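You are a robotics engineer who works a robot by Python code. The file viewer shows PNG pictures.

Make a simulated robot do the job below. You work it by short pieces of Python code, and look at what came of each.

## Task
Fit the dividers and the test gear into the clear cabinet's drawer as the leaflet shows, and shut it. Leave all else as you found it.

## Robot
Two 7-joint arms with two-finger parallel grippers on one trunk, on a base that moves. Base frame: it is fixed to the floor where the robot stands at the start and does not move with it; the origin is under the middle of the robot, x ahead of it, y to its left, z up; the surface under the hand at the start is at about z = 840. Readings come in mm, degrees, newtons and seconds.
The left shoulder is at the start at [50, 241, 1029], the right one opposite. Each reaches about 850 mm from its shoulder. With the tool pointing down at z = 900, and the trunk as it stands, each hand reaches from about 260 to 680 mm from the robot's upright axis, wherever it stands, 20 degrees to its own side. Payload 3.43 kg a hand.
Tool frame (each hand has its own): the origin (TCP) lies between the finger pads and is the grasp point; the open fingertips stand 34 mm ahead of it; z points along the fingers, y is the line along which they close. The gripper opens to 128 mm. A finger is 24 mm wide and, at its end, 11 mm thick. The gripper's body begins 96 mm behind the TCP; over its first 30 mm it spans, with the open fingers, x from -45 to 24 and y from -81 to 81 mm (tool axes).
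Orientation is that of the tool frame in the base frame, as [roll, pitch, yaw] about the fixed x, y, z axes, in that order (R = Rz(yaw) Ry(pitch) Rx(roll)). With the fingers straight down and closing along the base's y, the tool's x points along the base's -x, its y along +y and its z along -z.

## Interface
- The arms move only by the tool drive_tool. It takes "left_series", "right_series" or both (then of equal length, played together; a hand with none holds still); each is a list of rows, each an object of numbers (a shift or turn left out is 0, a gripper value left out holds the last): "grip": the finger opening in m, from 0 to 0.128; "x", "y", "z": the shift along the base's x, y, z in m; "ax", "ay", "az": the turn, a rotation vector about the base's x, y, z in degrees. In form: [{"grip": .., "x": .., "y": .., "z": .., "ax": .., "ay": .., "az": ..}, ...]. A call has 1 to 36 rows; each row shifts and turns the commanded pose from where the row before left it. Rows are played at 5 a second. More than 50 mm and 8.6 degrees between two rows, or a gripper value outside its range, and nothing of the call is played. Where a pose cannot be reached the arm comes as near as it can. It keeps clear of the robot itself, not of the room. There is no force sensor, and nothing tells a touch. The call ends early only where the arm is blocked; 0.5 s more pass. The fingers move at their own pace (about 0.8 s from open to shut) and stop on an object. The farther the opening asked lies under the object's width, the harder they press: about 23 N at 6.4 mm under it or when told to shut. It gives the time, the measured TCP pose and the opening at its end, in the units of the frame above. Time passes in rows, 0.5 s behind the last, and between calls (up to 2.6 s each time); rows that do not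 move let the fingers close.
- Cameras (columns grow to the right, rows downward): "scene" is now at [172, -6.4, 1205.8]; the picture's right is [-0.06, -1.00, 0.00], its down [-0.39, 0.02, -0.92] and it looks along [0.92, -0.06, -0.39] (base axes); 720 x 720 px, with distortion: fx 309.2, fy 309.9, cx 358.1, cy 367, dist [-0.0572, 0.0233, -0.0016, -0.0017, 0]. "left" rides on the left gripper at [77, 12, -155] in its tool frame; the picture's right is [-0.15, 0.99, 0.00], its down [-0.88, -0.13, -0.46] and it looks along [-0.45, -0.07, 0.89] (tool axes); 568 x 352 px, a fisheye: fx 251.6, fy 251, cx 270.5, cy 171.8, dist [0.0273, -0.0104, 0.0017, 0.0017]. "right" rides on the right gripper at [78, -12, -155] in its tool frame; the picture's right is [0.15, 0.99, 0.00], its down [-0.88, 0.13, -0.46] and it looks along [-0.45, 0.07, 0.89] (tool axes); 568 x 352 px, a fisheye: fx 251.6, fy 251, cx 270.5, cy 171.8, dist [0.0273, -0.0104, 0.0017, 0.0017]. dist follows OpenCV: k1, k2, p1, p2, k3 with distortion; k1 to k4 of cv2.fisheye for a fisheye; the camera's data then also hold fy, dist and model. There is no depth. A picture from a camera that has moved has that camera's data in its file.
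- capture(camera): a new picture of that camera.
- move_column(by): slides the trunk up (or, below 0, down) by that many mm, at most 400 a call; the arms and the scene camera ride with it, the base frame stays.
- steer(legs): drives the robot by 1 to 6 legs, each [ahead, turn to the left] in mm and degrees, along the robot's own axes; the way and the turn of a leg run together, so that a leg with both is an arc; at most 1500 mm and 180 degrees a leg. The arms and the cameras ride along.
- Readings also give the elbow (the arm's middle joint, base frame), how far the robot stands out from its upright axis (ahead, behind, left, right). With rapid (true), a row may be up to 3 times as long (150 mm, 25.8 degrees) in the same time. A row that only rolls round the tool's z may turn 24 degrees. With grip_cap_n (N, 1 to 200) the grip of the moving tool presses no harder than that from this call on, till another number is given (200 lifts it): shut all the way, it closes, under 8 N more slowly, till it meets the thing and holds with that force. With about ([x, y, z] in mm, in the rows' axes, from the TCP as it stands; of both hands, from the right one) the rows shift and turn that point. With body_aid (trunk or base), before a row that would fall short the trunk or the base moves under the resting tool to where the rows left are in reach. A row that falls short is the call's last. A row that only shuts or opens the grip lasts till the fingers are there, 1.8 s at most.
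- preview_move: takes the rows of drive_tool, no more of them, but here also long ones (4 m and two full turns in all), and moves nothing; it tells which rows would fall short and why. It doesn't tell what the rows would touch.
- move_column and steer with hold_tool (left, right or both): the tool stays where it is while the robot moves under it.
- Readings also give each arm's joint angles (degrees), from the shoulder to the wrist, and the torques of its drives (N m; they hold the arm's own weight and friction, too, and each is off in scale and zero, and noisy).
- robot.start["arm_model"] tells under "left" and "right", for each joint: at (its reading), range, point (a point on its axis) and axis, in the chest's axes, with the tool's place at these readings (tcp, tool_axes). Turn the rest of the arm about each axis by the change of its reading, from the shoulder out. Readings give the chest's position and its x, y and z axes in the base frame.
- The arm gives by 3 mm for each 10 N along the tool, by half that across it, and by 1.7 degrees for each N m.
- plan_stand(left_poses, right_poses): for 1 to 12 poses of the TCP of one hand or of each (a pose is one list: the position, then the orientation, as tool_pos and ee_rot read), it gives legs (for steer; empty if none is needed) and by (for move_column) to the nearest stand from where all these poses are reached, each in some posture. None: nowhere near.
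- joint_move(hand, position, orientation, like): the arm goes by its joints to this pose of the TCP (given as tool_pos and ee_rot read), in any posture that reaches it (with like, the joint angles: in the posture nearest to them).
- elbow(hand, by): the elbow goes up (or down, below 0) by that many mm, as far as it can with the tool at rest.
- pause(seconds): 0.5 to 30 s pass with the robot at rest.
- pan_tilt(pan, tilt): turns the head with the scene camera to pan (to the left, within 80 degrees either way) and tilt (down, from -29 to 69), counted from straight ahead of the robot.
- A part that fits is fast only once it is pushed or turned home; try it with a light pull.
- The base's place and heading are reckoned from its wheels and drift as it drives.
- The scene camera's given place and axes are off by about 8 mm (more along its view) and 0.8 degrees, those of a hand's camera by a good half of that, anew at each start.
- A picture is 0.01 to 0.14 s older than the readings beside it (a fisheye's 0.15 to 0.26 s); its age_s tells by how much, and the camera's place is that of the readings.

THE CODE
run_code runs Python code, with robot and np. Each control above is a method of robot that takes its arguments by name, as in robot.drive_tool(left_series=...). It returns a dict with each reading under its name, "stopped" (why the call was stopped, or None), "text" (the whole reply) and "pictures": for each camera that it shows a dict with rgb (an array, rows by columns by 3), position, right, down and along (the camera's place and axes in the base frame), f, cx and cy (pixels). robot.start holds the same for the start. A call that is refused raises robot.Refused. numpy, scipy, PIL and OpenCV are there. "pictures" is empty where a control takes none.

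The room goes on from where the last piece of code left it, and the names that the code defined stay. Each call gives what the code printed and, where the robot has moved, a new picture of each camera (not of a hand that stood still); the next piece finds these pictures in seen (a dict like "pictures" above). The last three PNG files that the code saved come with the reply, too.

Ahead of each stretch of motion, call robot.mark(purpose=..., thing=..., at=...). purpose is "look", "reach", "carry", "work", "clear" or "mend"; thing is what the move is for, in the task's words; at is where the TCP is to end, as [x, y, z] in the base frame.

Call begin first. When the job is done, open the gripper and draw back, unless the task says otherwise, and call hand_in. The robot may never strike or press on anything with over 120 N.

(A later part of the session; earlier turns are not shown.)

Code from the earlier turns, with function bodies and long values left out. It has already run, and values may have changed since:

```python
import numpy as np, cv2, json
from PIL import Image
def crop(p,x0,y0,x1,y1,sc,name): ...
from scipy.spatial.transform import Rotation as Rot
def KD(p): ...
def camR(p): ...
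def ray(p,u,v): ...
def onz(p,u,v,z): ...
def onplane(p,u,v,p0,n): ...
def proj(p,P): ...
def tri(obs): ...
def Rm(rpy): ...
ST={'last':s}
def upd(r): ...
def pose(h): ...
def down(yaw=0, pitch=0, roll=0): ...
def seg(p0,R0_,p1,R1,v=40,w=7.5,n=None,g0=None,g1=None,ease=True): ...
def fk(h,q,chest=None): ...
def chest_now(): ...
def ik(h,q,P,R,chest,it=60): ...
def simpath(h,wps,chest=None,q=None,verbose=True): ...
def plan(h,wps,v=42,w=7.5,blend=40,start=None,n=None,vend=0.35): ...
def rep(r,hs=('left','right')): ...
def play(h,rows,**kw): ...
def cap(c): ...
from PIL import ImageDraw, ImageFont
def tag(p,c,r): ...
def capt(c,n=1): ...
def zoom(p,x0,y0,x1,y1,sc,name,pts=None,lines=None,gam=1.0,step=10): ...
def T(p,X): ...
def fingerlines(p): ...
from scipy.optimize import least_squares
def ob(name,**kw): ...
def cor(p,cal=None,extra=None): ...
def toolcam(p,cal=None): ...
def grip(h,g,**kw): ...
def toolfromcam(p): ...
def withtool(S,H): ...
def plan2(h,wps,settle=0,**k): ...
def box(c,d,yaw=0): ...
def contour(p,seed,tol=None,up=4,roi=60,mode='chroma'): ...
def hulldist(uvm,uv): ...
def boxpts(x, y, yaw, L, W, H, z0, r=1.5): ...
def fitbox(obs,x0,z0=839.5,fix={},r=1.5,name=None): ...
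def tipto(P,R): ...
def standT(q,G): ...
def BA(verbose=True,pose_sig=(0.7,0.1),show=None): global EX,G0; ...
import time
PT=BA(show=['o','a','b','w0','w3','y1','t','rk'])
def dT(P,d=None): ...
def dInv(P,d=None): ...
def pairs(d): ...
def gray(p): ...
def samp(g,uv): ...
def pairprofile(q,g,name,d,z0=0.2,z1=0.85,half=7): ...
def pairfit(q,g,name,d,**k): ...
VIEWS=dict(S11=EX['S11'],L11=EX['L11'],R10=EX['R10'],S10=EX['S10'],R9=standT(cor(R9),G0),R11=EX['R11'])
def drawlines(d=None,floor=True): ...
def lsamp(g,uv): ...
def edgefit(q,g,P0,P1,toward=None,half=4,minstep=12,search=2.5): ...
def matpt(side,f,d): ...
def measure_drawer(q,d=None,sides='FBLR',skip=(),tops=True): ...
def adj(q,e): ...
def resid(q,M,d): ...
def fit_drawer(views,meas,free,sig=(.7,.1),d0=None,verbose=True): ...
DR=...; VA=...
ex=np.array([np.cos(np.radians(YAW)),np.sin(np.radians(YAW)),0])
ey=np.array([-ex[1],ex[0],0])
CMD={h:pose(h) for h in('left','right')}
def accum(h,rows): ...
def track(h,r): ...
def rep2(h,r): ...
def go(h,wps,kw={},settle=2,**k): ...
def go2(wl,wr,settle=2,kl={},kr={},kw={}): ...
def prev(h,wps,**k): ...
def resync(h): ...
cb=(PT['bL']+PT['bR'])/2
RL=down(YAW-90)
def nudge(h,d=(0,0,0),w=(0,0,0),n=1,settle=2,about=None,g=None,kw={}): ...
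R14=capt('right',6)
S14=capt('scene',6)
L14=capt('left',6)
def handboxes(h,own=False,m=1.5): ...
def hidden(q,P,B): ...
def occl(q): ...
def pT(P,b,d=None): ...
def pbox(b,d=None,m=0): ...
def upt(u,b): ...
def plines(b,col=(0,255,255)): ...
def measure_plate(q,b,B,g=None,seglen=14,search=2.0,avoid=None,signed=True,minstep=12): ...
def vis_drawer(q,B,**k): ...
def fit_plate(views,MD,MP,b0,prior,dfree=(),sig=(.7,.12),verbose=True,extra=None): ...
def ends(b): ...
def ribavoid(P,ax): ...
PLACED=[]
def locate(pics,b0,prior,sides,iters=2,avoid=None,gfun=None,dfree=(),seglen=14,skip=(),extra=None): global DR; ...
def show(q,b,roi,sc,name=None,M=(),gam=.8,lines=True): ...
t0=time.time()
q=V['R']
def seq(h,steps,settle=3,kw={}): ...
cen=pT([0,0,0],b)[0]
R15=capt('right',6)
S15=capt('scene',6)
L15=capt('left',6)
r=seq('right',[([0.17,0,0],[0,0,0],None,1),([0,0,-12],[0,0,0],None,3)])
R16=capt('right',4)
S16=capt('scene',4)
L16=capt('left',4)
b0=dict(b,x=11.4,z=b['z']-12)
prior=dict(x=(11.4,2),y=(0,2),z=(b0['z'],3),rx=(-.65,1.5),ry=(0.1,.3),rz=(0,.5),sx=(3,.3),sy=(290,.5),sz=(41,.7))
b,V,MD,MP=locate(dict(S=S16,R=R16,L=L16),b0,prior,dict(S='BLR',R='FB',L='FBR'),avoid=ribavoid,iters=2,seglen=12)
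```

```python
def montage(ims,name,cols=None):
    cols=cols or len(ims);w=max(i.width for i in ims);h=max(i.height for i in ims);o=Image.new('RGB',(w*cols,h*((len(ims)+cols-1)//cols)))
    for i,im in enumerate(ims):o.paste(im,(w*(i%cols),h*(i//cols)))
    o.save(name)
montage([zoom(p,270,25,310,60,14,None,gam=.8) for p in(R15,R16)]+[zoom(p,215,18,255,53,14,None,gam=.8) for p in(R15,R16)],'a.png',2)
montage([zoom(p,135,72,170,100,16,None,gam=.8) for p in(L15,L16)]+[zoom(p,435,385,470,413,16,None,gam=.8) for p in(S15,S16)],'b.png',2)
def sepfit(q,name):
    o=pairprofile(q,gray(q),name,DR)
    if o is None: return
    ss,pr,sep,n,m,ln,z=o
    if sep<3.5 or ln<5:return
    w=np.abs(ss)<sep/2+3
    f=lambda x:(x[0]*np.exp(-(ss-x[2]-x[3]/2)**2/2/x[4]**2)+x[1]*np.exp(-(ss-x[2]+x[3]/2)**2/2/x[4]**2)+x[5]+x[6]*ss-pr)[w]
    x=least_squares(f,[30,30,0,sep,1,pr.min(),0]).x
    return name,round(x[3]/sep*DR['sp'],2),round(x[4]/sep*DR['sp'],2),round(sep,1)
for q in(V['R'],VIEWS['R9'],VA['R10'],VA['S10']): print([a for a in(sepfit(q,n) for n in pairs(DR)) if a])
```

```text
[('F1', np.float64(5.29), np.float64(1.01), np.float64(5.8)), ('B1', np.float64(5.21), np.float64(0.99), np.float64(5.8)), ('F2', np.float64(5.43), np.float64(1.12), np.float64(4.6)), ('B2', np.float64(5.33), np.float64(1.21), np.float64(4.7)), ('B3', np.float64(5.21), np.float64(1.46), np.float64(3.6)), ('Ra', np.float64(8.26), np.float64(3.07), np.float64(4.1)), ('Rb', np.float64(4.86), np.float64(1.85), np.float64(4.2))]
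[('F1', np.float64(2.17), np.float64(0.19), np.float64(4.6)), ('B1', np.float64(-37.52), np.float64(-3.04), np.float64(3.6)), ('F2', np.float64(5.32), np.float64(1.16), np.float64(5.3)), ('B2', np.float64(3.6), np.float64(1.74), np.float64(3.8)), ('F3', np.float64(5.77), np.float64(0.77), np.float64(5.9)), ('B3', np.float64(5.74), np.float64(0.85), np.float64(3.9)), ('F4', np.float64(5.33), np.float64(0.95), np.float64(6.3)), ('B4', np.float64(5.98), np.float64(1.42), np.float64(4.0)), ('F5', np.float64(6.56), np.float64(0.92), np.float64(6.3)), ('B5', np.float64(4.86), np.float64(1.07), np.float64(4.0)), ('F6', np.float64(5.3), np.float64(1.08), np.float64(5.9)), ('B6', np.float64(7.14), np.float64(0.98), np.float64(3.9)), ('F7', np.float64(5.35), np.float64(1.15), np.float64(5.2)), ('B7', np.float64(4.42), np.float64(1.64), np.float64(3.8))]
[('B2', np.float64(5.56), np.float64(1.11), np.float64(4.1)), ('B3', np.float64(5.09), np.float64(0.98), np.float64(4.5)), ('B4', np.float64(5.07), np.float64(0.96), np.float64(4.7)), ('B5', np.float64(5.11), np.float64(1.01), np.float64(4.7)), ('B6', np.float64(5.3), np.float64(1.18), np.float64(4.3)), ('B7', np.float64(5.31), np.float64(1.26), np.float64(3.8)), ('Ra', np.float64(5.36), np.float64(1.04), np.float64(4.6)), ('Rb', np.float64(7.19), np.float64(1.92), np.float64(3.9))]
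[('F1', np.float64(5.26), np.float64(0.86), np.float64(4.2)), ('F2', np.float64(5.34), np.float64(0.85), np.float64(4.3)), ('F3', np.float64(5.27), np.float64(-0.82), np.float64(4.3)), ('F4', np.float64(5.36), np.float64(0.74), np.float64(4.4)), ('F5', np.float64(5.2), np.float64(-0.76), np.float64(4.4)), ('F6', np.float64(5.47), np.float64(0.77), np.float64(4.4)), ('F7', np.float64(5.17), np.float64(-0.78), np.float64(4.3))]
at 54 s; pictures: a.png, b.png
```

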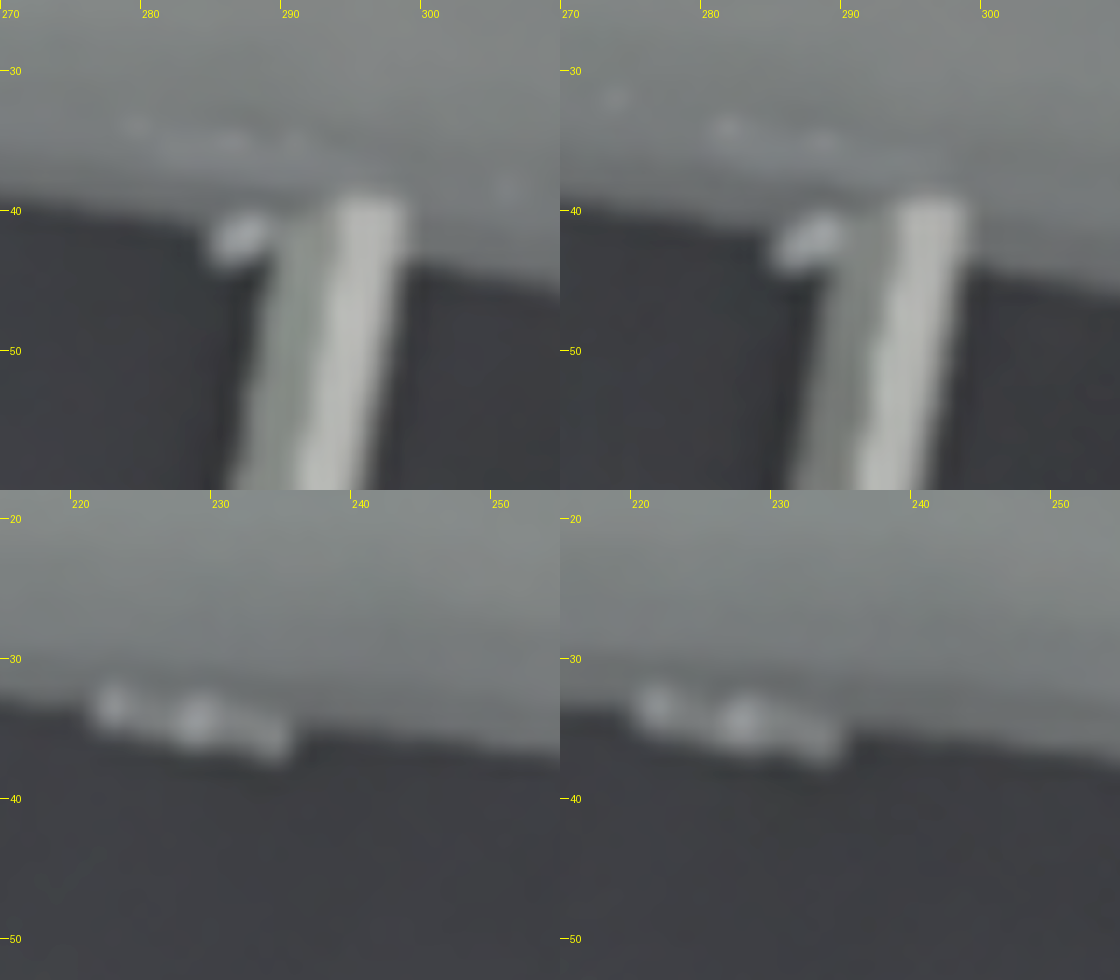

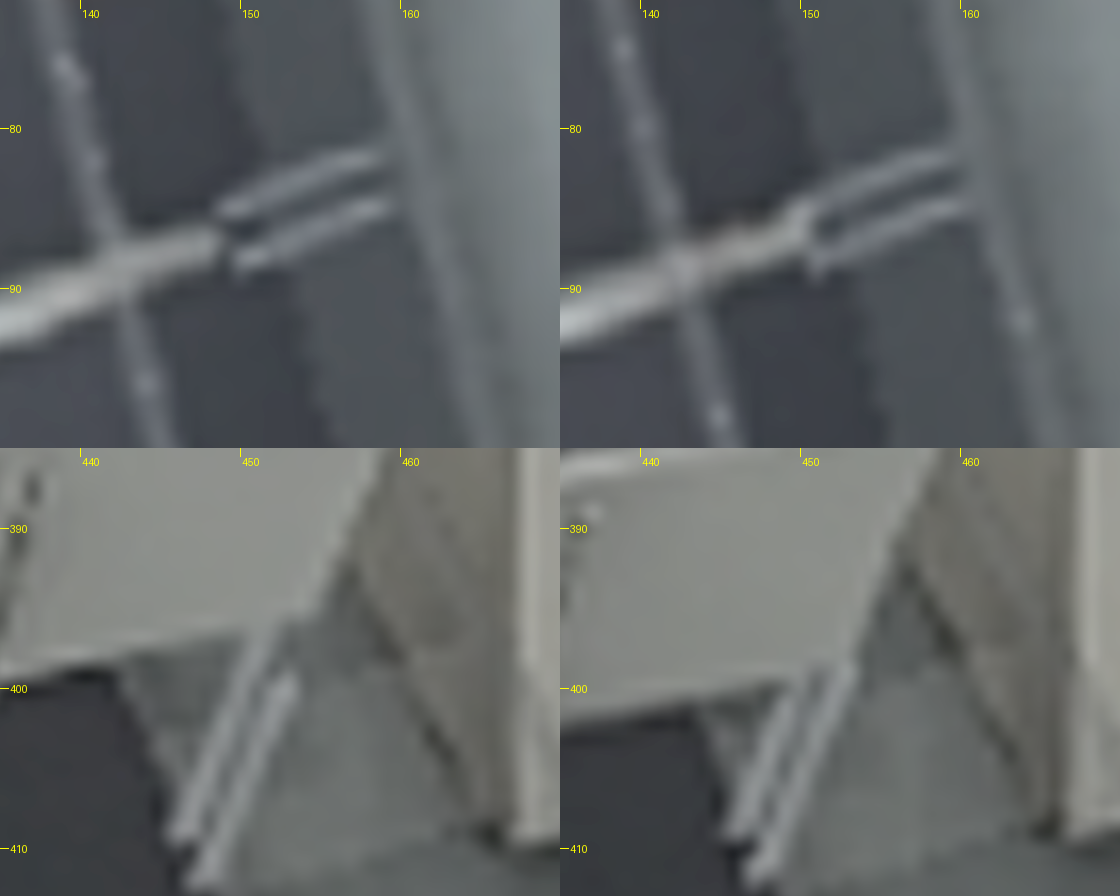

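```python
DR['sp']=5.3
r=seq('right',[([0,0,7.5],[0,0,0],None,2),([0.6,0,0],[0,0,0.03],pT([0,145,0],b)[0],1)])
R17=capt('right',8);S17=capt('scene',8);L17=capt('left',8)
b0=dict(b,x=11.6,z=37.5,rx=-.3)
prior=dict(x=(11.4,2),y=(0,2),z=(b0['z'],1.5),rx=(-.3,.6),ry=(0.1,.3),rz=(0,.5),sx=(3,.3),sy=(290,.5),sz=(41,.7))
b,V,MD,MP=locate(dict(S=S17,R=R17,L=L17),b0,prior,dict(S='BLR',R='FB',L='FBR'),avoid=ribavoid,iters=2,seglen=12)
montage([zoom(R17,270,25,310,60,14,None,gam=.8),zoom(L17,135,72,170,100,16,None,gam=.8),zoom(S17,435,385,470,413,16,None,gam=.8),zoom(S17,238,425,273,453,16,None,gam=.8)],'a.png',2)
def xscan(q,P0,P1,dirv,rng=6,n=15):
    """mean brightness along the segment, as it is shifted along dirv (mm)"""
    ss=np.arange(-rng,rng+.01,.1); base=np.linspace(P0,P1,n)
    uv=proj(q,(base[None]+ss[:,None,None]*dirv).reshape(-1,3)).reshape(len(ss),n,2)
    return ss,lsamp(gray(q),uv).mean(1)
import matplotlib; matplotlib.use('Agg'); import matplotlib.pyplot as plt
```

```text
right cmd [564.5  77.9 938.8] read-cmd [-0.2  0.9  0.1] [0.09, -0.11, -0.03] open 2.0 elbow [522.6, -210.3, 1223.0] t 54.9
x=10.91(0.33) y=0.14(0.30) z=38.00(0.60) rx=-0.32(0.26) ry=0.06(0.26) rz=0.03(0.14) sx=3.00(0.25) sy=289.98(0.44) sz=40.79(0.67) {}
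  S drawer 35 0.32 plate 17 0.16 out 0 [-0.71, 0.18, -0.17, 0.01, 0.04, -0.12, -0.3]
  R drawer 23 0.44 plate 6 0.36 out 0 [0.4, -0.25, 0.59, -0.06, 0.15, -0.18, 0.06]
  L drawer 26 0.11 plate 9 0.47 out 1 [-1.67, 0.69, 0.14, 0.09, -0.01, 0.01, 0.11]
ends (drawer frame) [[10.83, 145.13, 37.18], [11.0, -144.85, 38.83]]
Traceback (most recent call last):
  File "code52", line 14, in <module>
    import matplotlib; matplotlib.use('Agg'); import matplotlib.pyplot as plt
    ^^^^^^^^^^^^^^^^^
ModuleNotFoundError: No module named 'matplotlib'
at 55 s; pictures: scene, a.png
```

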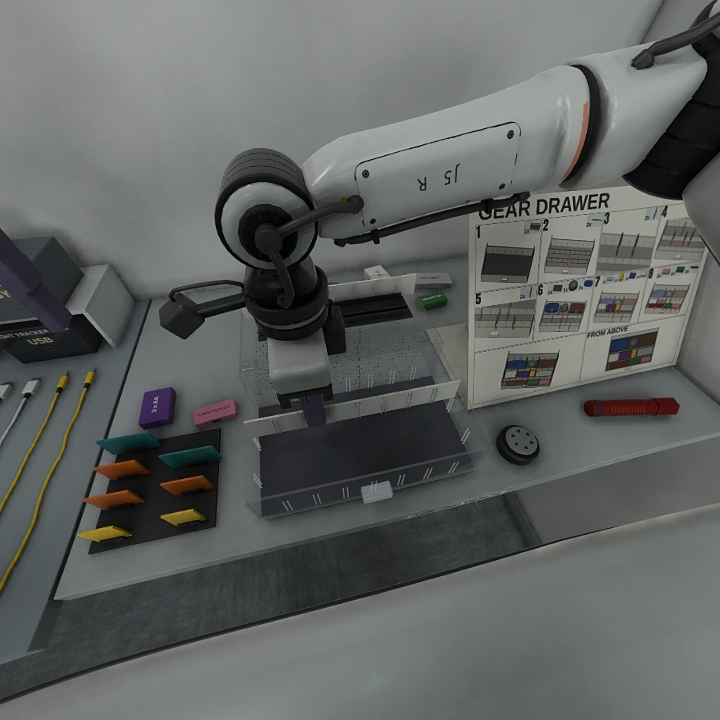

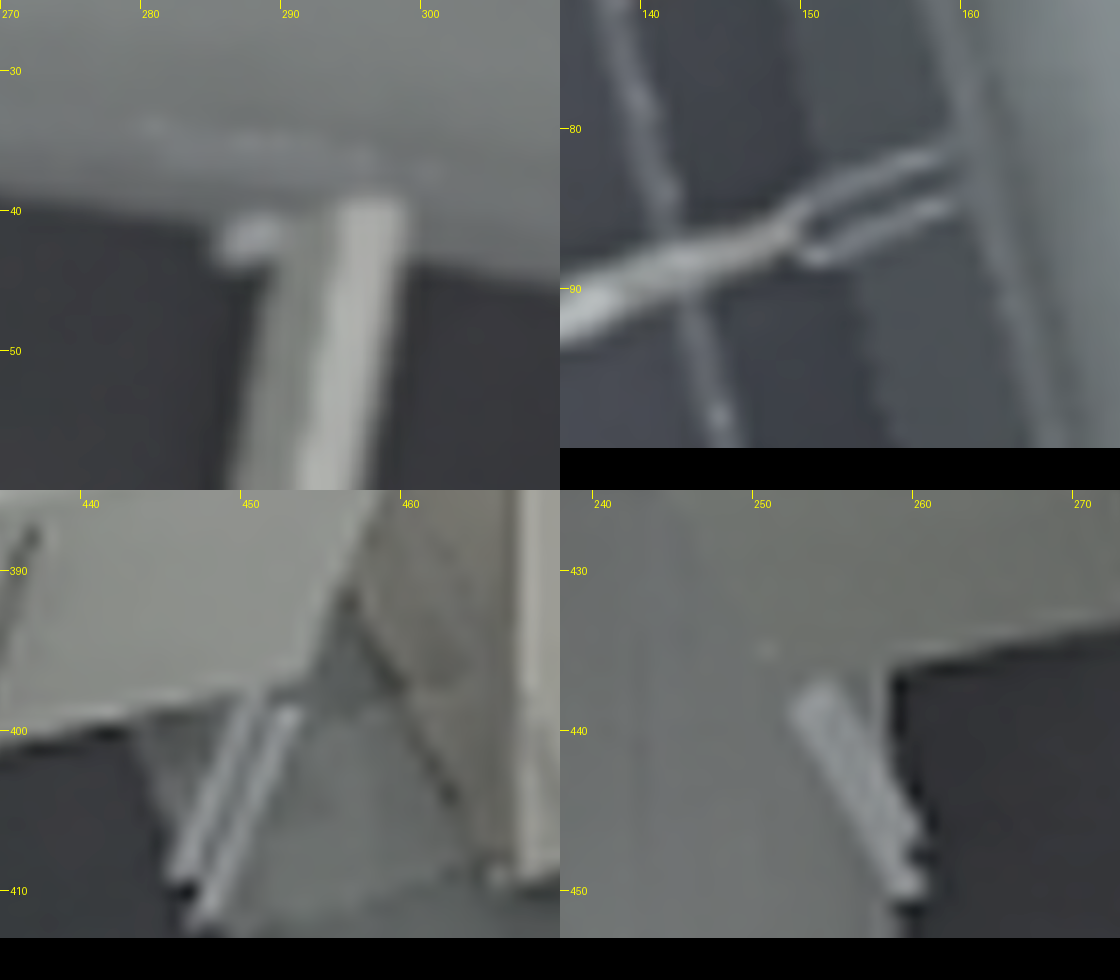

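```python
def check(b,dz,dx=0,rx=None,zs=3,n=5,name='a.png'):
    global Rn,Sn,Ln
    Rn=capt('right',n);Sn=capt('scene',n);Ln=capt('left',n)
    b0=dict(b,z=b['z']+dz,x=b['x']+dx)
    prior=dict(x=(b0['x'],2),y=(0,2),z=(b0['z'],zs),rx=(b0['rx'] if rx is None else rx,1),ry=(0.1,.3),rz=(0,.5),sx=(3,.3),sy=(290,.5),sz=(40.8,.5))
    return locate(dict(S=Sn,R=Rn,L=Ln),b0,prior,dict(S='BLR',R='FB',L='FBR'),avoid=ribavoid,iters=2,seglen=12)
r=seq('right',[([0,0,-6.5],[0,0,0],None,4)])
print(r['right_joint torques'])
b,V,MD,MP=check(b,-5)
montage([zoom(Rn,270,25,310,60,14,None,gam=.8),zoom(Ln,135,72,170,100,16,None,gam=.8),zoom(Sn,435,385,470,413,16,None,gam=.8),zoom(Sn,238,425,273,453,16,None,gam=.8)],'a.png',2)
```

```text
right cmd [564.5  77.9 932.3] read-cmd [-0.9  1.  -0.8] [-0.7, 0.04, -0.14] open 2.0 elbow [527.2, -210.8, 1222.6] t 56.4
[10.6, 1.07, 5.95, -0.57, -0.17, -0.26, 0.08]
x=11.29(0.38) y=0.37(0.40) z=32.39(0.73) rx=-1.22(0.34) ry=-0.01(0.29) rz=-0.24(0.18) sx=2.97(0.25) sy=290.40(0.58) sz=40.46(0.61) {}
  S drawer 32 0.25 plate 18 0.14 out 0 [-0.54, 0.23, -0.23, 0.01, 0.05, -0.13, -0.15]
  R drawer 23 0.62 plate 6 0.22 out 0 [0.18, -0.08, 0.2, -0.02, 0.17, -0.15, 0.12]
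  L drawer 21 0.16 plate 9 0.65 out 1 [-1.62, 0.54, 0.06, 0.09, 0.01, 0.0, -0.05]
ends (drawer frame) [[11.9, 145.54, 29.29], [10.67, -144.79, 35.49]]
at 56 s; pictures: scene, right, a.png
```

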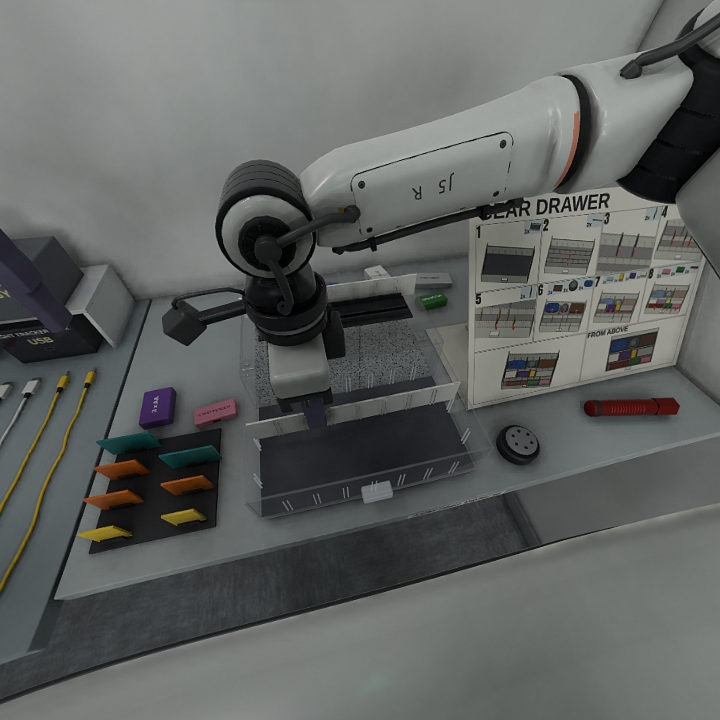

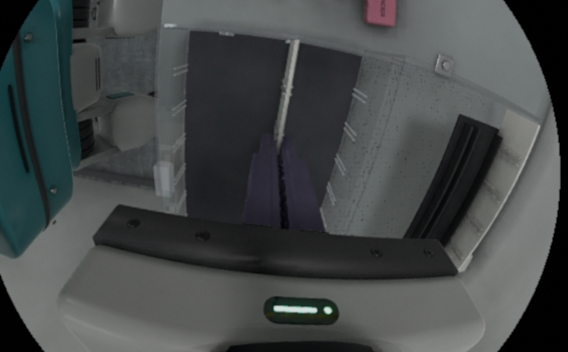

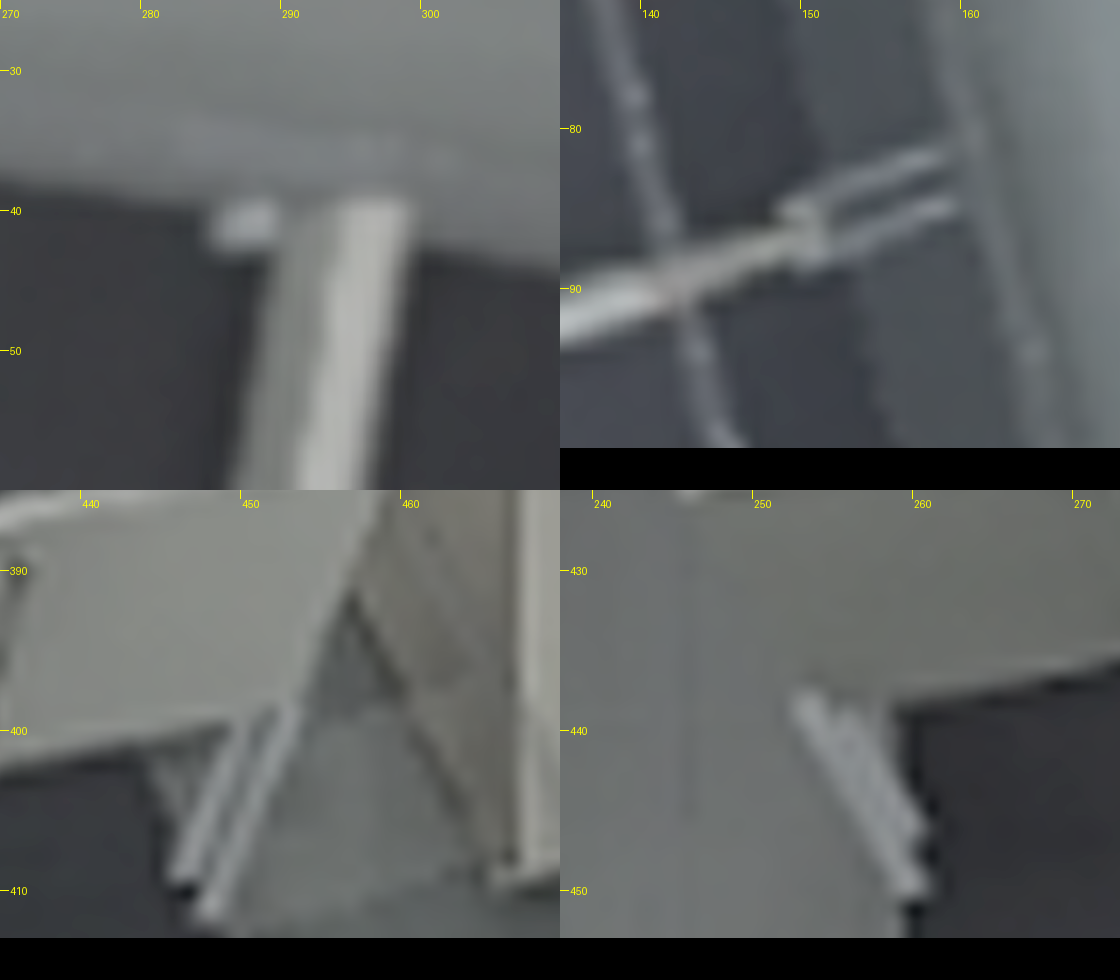

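```python
piv=pT([0,145,0],b)[0]
r=seq('right',[([0,0,0],[0,0,0.5],piv,4),([0,0,-1.5],[0,0,-0.25],None,2)])
print(r['right_joint torques'])
b,V,MD,MP=check(b,-2,rx=-.5)
montage([zoom(Rn,270,25,310,60,14,None,gam=.8),zoom(Ln,135,72,170,100,16,None,gam=.8),zoom(Sn,435,385,470,413,16,None,gam=.8),zoom(Sn,238,425,273,453,16,None,gam=.8)],'a.png',2)
```

```text
right cmd [564.9  77.8 930.8] read-cmd [ 0.9  1.7 -0.4] [-0.1, -0.1, 0.02] open 2.0 elbow [524.9, -211.6, 1217.0] t 58.3
[11.49, 0.91, 6.37, -0.62, -0.33, 0.02, 0.0]
x=11.60(0.35) y=0.24(0.44) z=30.44(0.70) rx=-0.79(0.32) ry=0.12(0.27) rz=-0.03(0.17) sx=2.96(0.25) sy=290.16(0.47) sz=40.44(0.63) {}
  S drawer 33 0.31 plate 18 0.20 out 0 [-0.7, 0.21, 0.01, 0.01, 0.09, -0.14, -0.19]
  R drawer 23 0.57 plate 7 0.29 out 1 [0.3, 0.04, 0.19, -0.03, 0.04, -0.18, 0.05]
  L drawer 21 0.23 plate 8 0.59 out 1 [-0.91, 0.35, 0.09, 0.1, 0.15, -0.02, 0.04]
ends (drawer frame) [[11.68, 145.3, 28.45], [11.52, -144.83, 32.44]]
at 58 s; pictures: scene, a.png
```

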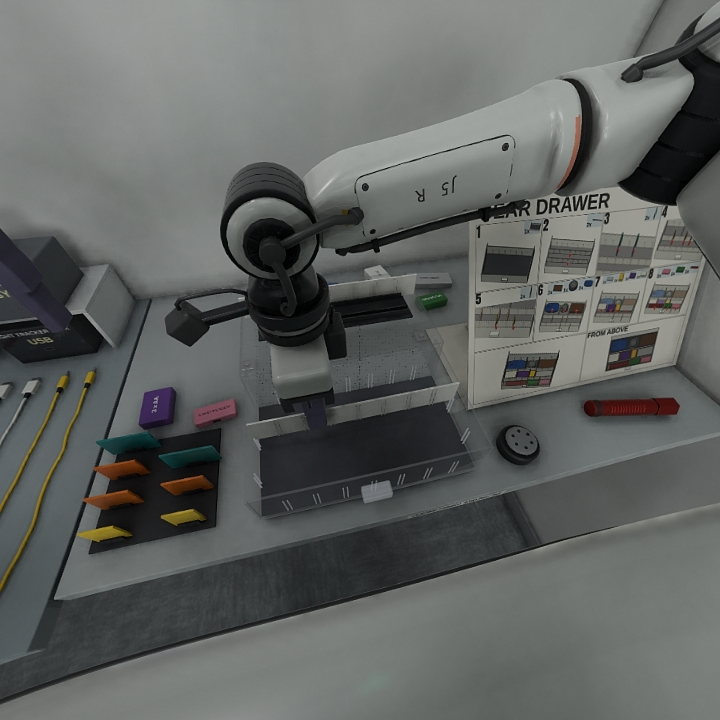

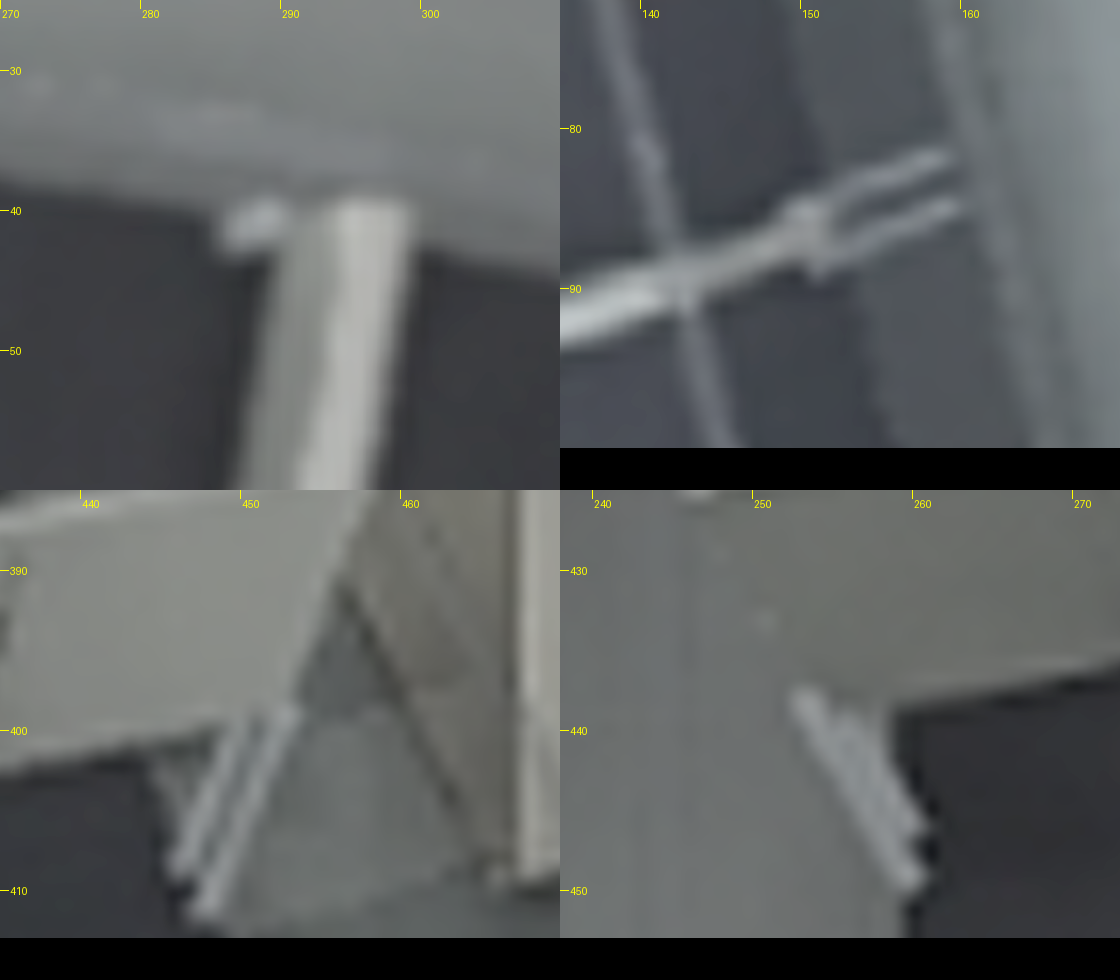

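```python
r=seq('right',[([0,0,-8],[0.7,0,-0.05],pT([0,0,0],b)[0],2),([0,0,-17],[0,0,0],None,3),([0,0,-7.5],[0,0,0],None,3)])
print(r['right_joint torques'])
b['rx']=0
b,V,MD,MP=check(b,-30,rx=0)
show(V['S'],b,(215,340,495,530),4.3,'a.png',MD['S']+MP['S'],lines=False)
```

```text
right cmd [564.9  77.2 899. ] read-cmd [1.1 2.8 1.4] [-0.21, -0.29, -0.04] open 2.0 elbow [529.8, -211.9, 1204.0] t 60.6
[10.46, -0.04, 6.7, -0.32, -0.36, -0.56, 0.01]
x=11.29(0.48) y=0.22(0.42) z=0.53(1.14) rx=-0.81(0.52) ry=-0.12(0.37) rz=-0.48(0.27) sx=3.03(0.26) sy=290.90(1.14) sz=40.16(1.20) {}
  S drawer 33 0.57 plate 20 0.31 out 0 [-0.1, 0.02, 0.06, 0.03, 0.21, -0.11, -0.11]
  R drawer 21 1.09 plate 7 0.50 out 1 [-0.14, 0.11, 0.09, 0.19, 0.35, -0.38, 0.07]
  L drawer 17 0.30 plate 9 0.72 out 1 [-0.06, 0.03, 0.0, 0.15, 0.27, -0.09, 0.13]
ends (drawer frame) [[12.5, 145.64, -1.53], [10.07, -145.21, 2.59]]
at 61 s; pictures: scene, right, a.png
```

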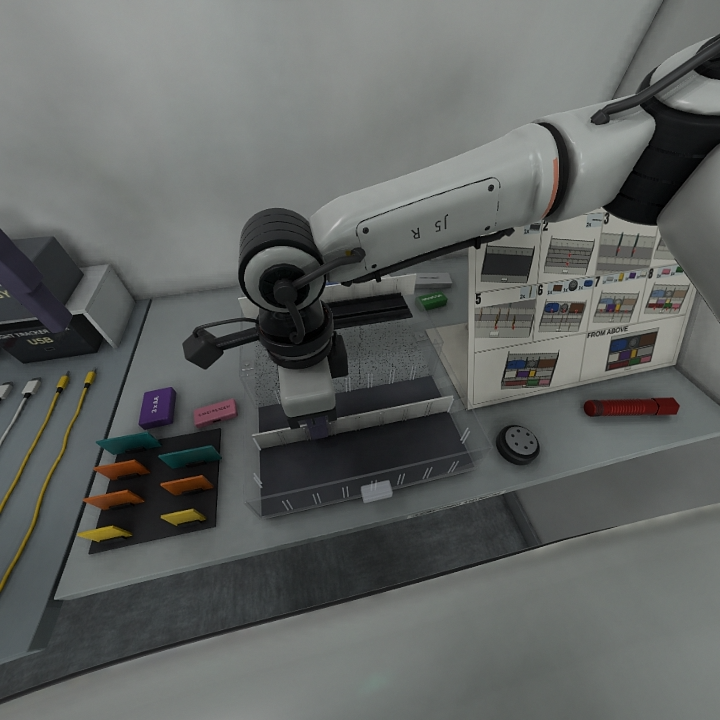

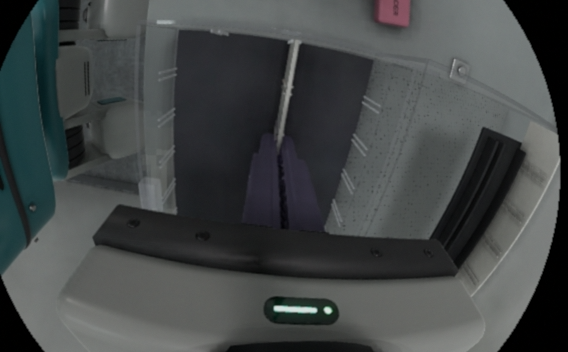

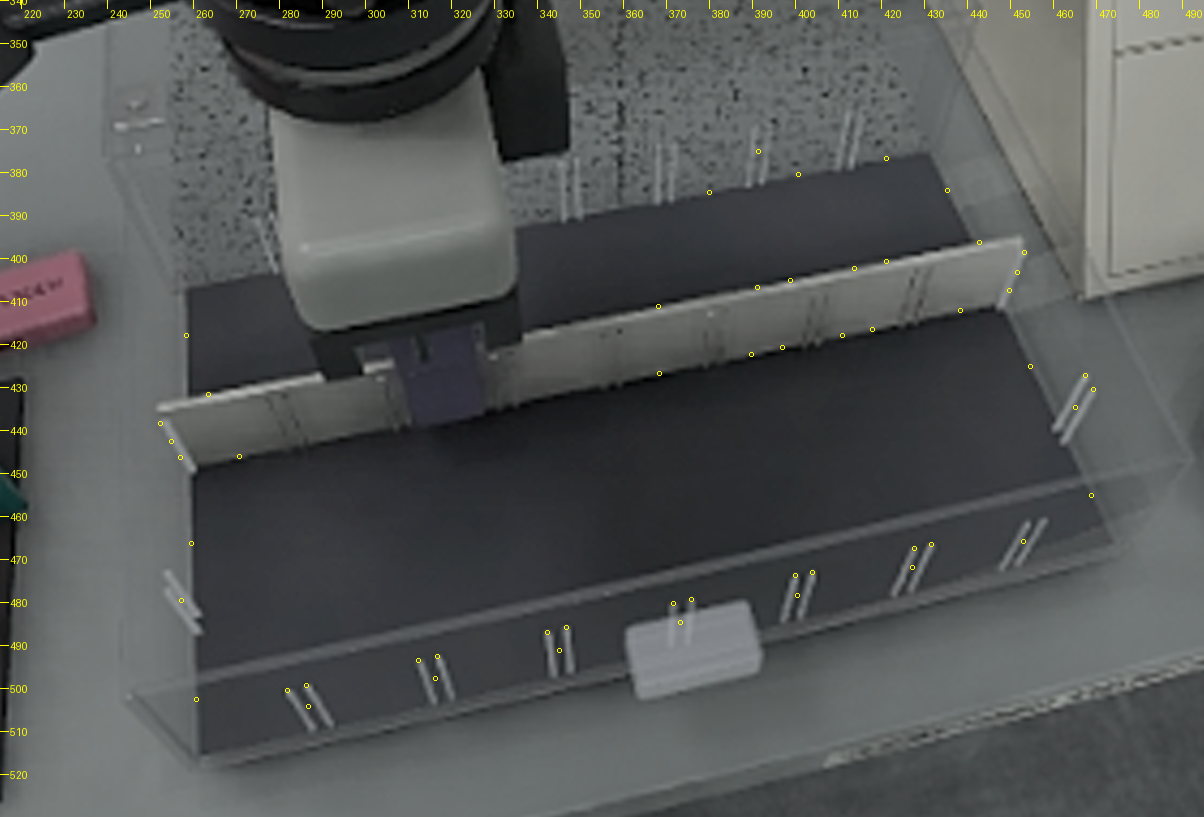

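```python
def fit_plate(views,MD,MP,b0,prior,dfree=(),sig=(.7,.12),verbose=True,extra=None):
    ks=list(views); keys=list(prior); nb=len(keys); slide='s' in dfree
    D0=dict(DR)
    # drawer features do not change but for a slide along the drawer's axis: precompute
    PD={k:np.array([m['f'](D0) for m in MD[k]]).reshape(-1,3) for k in ks}
    arr=lambda M:(np.array([m['uv'] for m in M]).reshape(-1,2),np.array([m['n'] for m in M]).reshape(-1,2),np.array([m['sig'] for m in M]))
    AD={k:arr(MD[k]) for k in ks};AP={k:arr(MP[k]) for k in ks};U={k:np.array([m['u'] for m in MP[k]]).reshape(-1,3) for k in ks}
    def un(x):
        b=dict(b0);b.update(zip(keys,x[:nb]));d=dict(D0);d['x']+=x[nb]*ex[0];d['y']+=x[nb]*ex[1];return b,d,x[nb+1:].reshape(-1,7)
    def rr(q,P,A,bias=0):
        if len(P)==0: return np.zeros(0)
        return (((proj(q,P)-A[0])*A[1]).sum(1)-bias)/A[2]
    def parts(x):
        b,d,E=un(x);o=[]
        for i,k in enumerate(ks):
            q=adj(views[k],E[i,:6]);o+=[rr(q,PD[k]+x[nb]*ex,AD[k]),rr(q,pT((U[k]+[0,0,1])*[b['sx']/2,b['sy']/2,b['sz']/2],b,d) if len(U[k]) else [],AP[k],E[i,6])]
        return o
    rob=lambda r:np.sign(r)*np.sqrt(2.25*np.log1p(r*r/2.25))
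    def f(x,robust=True):
        b,d,E=un(x);o=[rob(a) if robust else np.sign(a)*np.sqrt(2*(np.sqrt(1+a*a)-1)) for a in parts(x)]
        o.append((E/np.r_[np.repeat(sig,3),.25]).ravel());o.append([(b[k]-prior[k][0])/prior[k][1] for k in keys]);o.append([x[nb]/(2. if slide else .01)])
        if extra: o.append(extra(b,d))
        return np.concatenate(o)
    x0=np.r_[[b0[k] for k in keys],0,np.zeros(7*len(ks))]
    sol=least_squares(f,x0,args=(False,),method='lm',max_nfev=25*len(x0));sol=least_squares(f,sol.x,method='lm',max_nfev=20*len(x0))
    b,d,E=un(sol.x);C=np.linalg.pinv(sol.jac.T@sol.jac);sd=np.sqrt(np.diag(C))
    out={k:adj(views[k],E[i,:6]) for i,k in enumerate(ks)}
    if verbose:
        print(' '.join('%s=%.2f(%.2f)'%(k,b[k],s_) for k,s_ in zip(keys,sd)),'drawer x %.2f'%d['x']); o=parts(sol.x)
        for i,k in enumerate(ks):
            r,r2=o[2*i],o[2*i+1]
            print(' ',k,'drawer',len(r),'%.2f'%(np.median(np.abs(r)) if len(r) else 0),'plate',len(r2),'%.2f'%(np.median(np.abs(r2)) if len(r2) else 0),'out',int((np.abs(r2)>3).sum()),np.round(E[i],2).tolist())
    return b,d,out
def check(b,dz,dx=0,rx=None,zs=3,n=5,new=True):
    global Rn,Sn,Ln
    if new: Rn=capt('right',n);Sn=capt('scene',n);Ln=capt('left',n)
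    b0=dict(b,z=b['z']+dz,x=b['x']+dx)
    prior=dict(x=(b0['x'],2),y=(0,2),z=(b0['z'],zs),rx=(b0['rx'] if rx is None else rx,1),ry=(0.1,.3),rz=(0,.5),sx=(3,.3),sy=(290,.5),sz=(40.8,.5))
    return locate(dict(S=Sn,R=Rn,L=Ln),b0,prior,dict(S='BLR',R='FB',L='FBR'),avoid=ribavoid,iters=2,seglen=12,dfree=('s',))
t0=time.time()
b,V,MD,MP=check(dict(b,x=11.4,rz=0,rx=0),0,rx=0,new=False);print(time.time()-t0)
r=seq('right',[([0,0,-4],[0,0,0],None,2)],settle=2)
print(r['right_joint torques'])
b,V,MD,MP=check(b,0,rx=0)
```

```text
x=10.88(0.32) y=0.47(0.29) z=1.22(0.68) rx=-0.97(0.34) ry=-0.09(0.26) rz=-0.48(0.16) sx=2.99(0.24) sy=290.62(0.43) sz=40.30(0.46) drawer x 551.01
  S drawer 32 0.25 plate 19 0.28 out 0 [0.08, -0.01, -0.31, 0.01, -0.02, -0.05, -0.17]
  R drawer 21 0.36 plate 7 0.43 out 1 [0.14, 0.48, 0.85, 0.01, 0.02, -0.15, 0.02]
  L drawer 17 0.20 plate 9 1.58 out 0 [-0.2, 0.47, 0.14, 0.07, 0.02, 0.01, 0.3]
ends (drawer frame) [[12.1, 145.75, -1.24], [9.65, -144.82, 3.68]]
11.179679870605469
right cmd [564.9  77.2 895. ] read-cmd [1.1 2.8 5.4] [-0.21, -0.29, -0.04] open 2.0 elbow [529.4, -209.7, 1200.4] t 61.5
[8.11, -0.23, 3.46, -0.25, -0.52, -0.51, -0.02]
x=10.78(0.32) y=0.27(0.28) z=1.52(0.67) rx=-0.85(0.33) ry=-0.12(0.26) rz=-0.50(0.16) sx=2.98(0.24) sy=290.61(0.43) sz=40.29(0.46) drawer x 550.84
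  S drawer 33 0.25 plate 19 0.26 out 0 [0.01, 0.06, -0.2, 0.02, -0.02, -0.11, -0.18]
  R drawer 21 0.45 plate 7 0.55 out 1 [-0.02, 0.49, 0.69, 0.02, 0.02, -0.15, 0.0]
  L drawer 17 0.15 plate 9 1.48 out 1 [0.06, 0.53, -0.1, 0.11, -0.03, 0.04, 0.33]
ends (drawer frame) [[12.05, 145.55, -0.65], [9.52, -145.02, 3.68]]
at 62 s; pictures: scene
```

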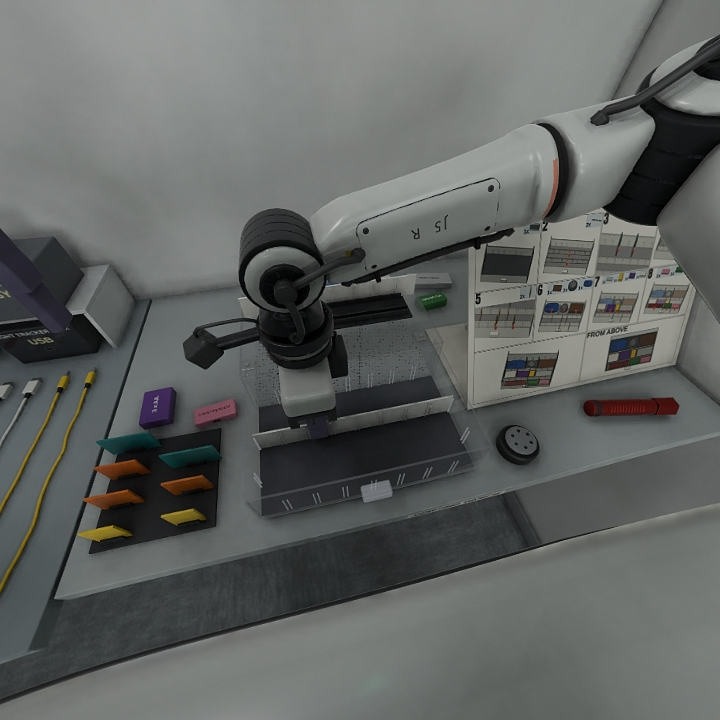

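```python
def seated(x,pics=None,sz=40.6):
    b0=dict(x=x,y=0,z=0,rx=0,ry=0,rz=0,sx=3,sy=290,sz=sz)
    prior=dict(x=(x,.15),z=(0,3),rx=(0,1),ry=(0,.3),rz=(0,.03),sz=(sz,.5))
    return locate(pics or dict(S=Sn,R=Rn,L=Ln),b0,prior,dict(S='BLR',R='FB',L='FBR'),avoid=lambda P,ax:ax!=1 or ribavoid(P,ax) or abs(P[1])>135,iters=2,seglen=12,dfree=('s',))
b,V,MD,MP=seated(DR['xb'])
r=seq('right',[([0,0,9],[0,0,0],None,3)],settle=2)
print(r['right_joint torques'])
Rn=capt('right',4);Sn=capt('scene',4);Ln=capt('left',4)
b,V,MD,MP=seated(DR['xb'])
```

```text
x=11.51(0.12) z=0.07(0.52) rx=-0.00(0.18) ry=0.04(0.24) rz=-0.00(0.03) sz=40.43(0.47) drawer x 550.88
  S drawer 33 0.27 plate 14 0.22 out 0 [-0.06, 0.05, -0.15, 0.01, -0.03, -0.1, -0.24]
  R drawer 21 0.41 plate 6 0.26 out 0 [0.0, 0.47, 0.69, 0.02, 0.03, -0.15, -0.04]
  L drawer 17 0.26 plate 6 1.00 out 0 [0.12, 0.58, -0.11, 0.12, -0.05, 0.0, 0.14]
ends (drawer frame) [[11.51, 145.0, 0.07], [11.51, -145.0, 0.07]]
right cmd [564.9  77.2 904. ] read-cmd [ 1.3  0.2 -0.7] [-0.31, -0.18, -0.04] open 2.0 elbow [531.9, -209.8, 1204.1] t 62.6
[11.28, 0.78, 6.8, -0.37, -0.33, -0.14, 0.01]
x=11.42(0.12) z=4.11(0.50) rx=-0.11(0.18) ry=-0.07(0.24) rz=0.01(0.03) sz=40.50(0.47) drawer x 550.89
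  S drawer 37 0.22 plate 12 0.30 out 0 [-0.04, 0.07, -0.23, 0.01, -0.02, -0.08, -0.22]
  R drawer 21 0.65 plate 6 0.26 out 0 [0.24, 0.73, 0.58, 0.06, 0.07, 0.01, 0.01]
  L drawer 17 0.18 plate 7 0.79 out 1 [-0.12, 0.88, 0.16, 0.15, -0.0, 0.01, 0.12]
ends (drawer frame) [[11.4, 145.0, 3.84], [11.43, -145.0, 4.37]]
at 63 s; pictures: scene, right
```

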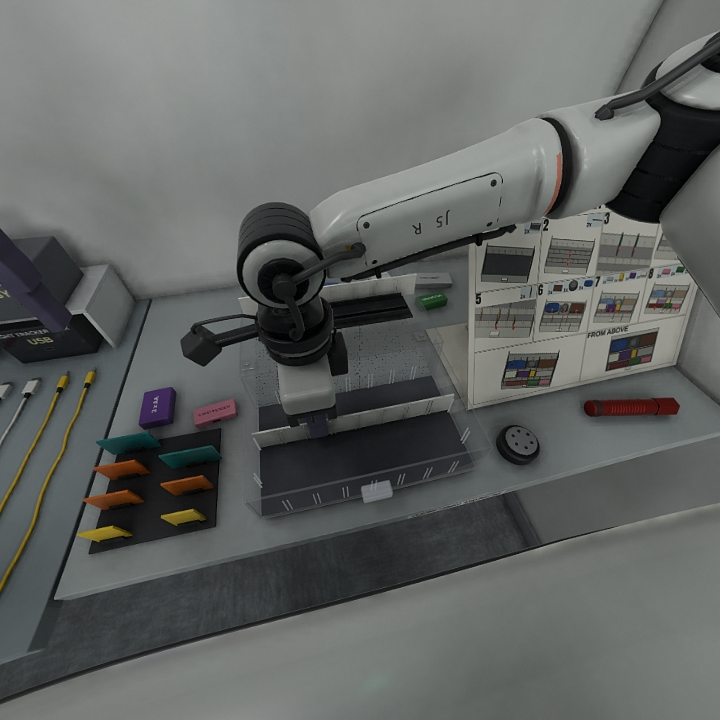

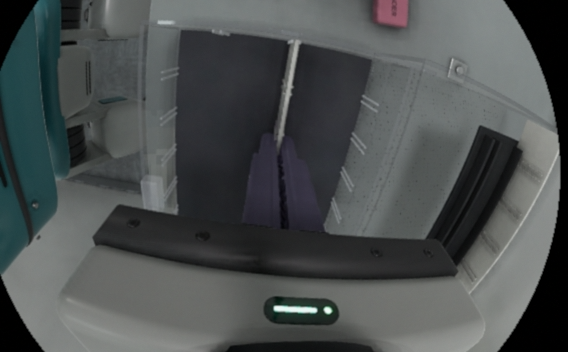

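```python
r=seq('right',[([0,0,-6],[0,0,0],None,2)],settle=0)
robot.mark(purpose='clear',thing='first long divider',at=(CMD['right'][0]+[0,0,90]).tolist())
r=grip('right',22)
PLACED.append(dict(x=DR['xb'],y=0,z=0,rx=0,ry=0,rz=0,sx=3,sy=290,sz=40.5))
Pg=cb+54.4*ey-0.9*ex-1.2*ey; Pg[2]=979.5
robot.mark(purpose='reach',thing='second long divider',at=Pg.tolist())
p=CMD['right'][0]
r=go('right',[(p+[0,0,95],None),(Pg+[-30,0,48],RL),(Pg+[0,0,42],RL),(Pg,RL)],v=38,blend=[35,15,12])
R18=capt('right',5);S18=capt('scene',5);L18=capt('left',4)
q=cor(R18);zoom(q,210,0,340,240,4.5,'a.png',lines=[[PT['bL'],PT['bR']]]+fingerlines(q),gam=.8)
zoom(S18,235,355,495,530,4.6,'b.png',gam=.8)
```

```text
right cmd [564.9  77.2 898. ] read-cmd [0.1 2.3 2.4] [-0.31, -0.28, -0.04] open 2.0 elbow [530.8, -212.3, 1202.5] t 63.2
right opening 21.8 [565.3, 77.4, 897.2] None
right cmd [759.5  65.7 979.5] read-cmd [ 0.4  1.  -1.7] [0.01, 0.1, 0.32] open 21.8 elbow [538.7, -135.8, 1200.8] t 66.7
at 67 s; pictures: scene, right, a.png, b.png
```

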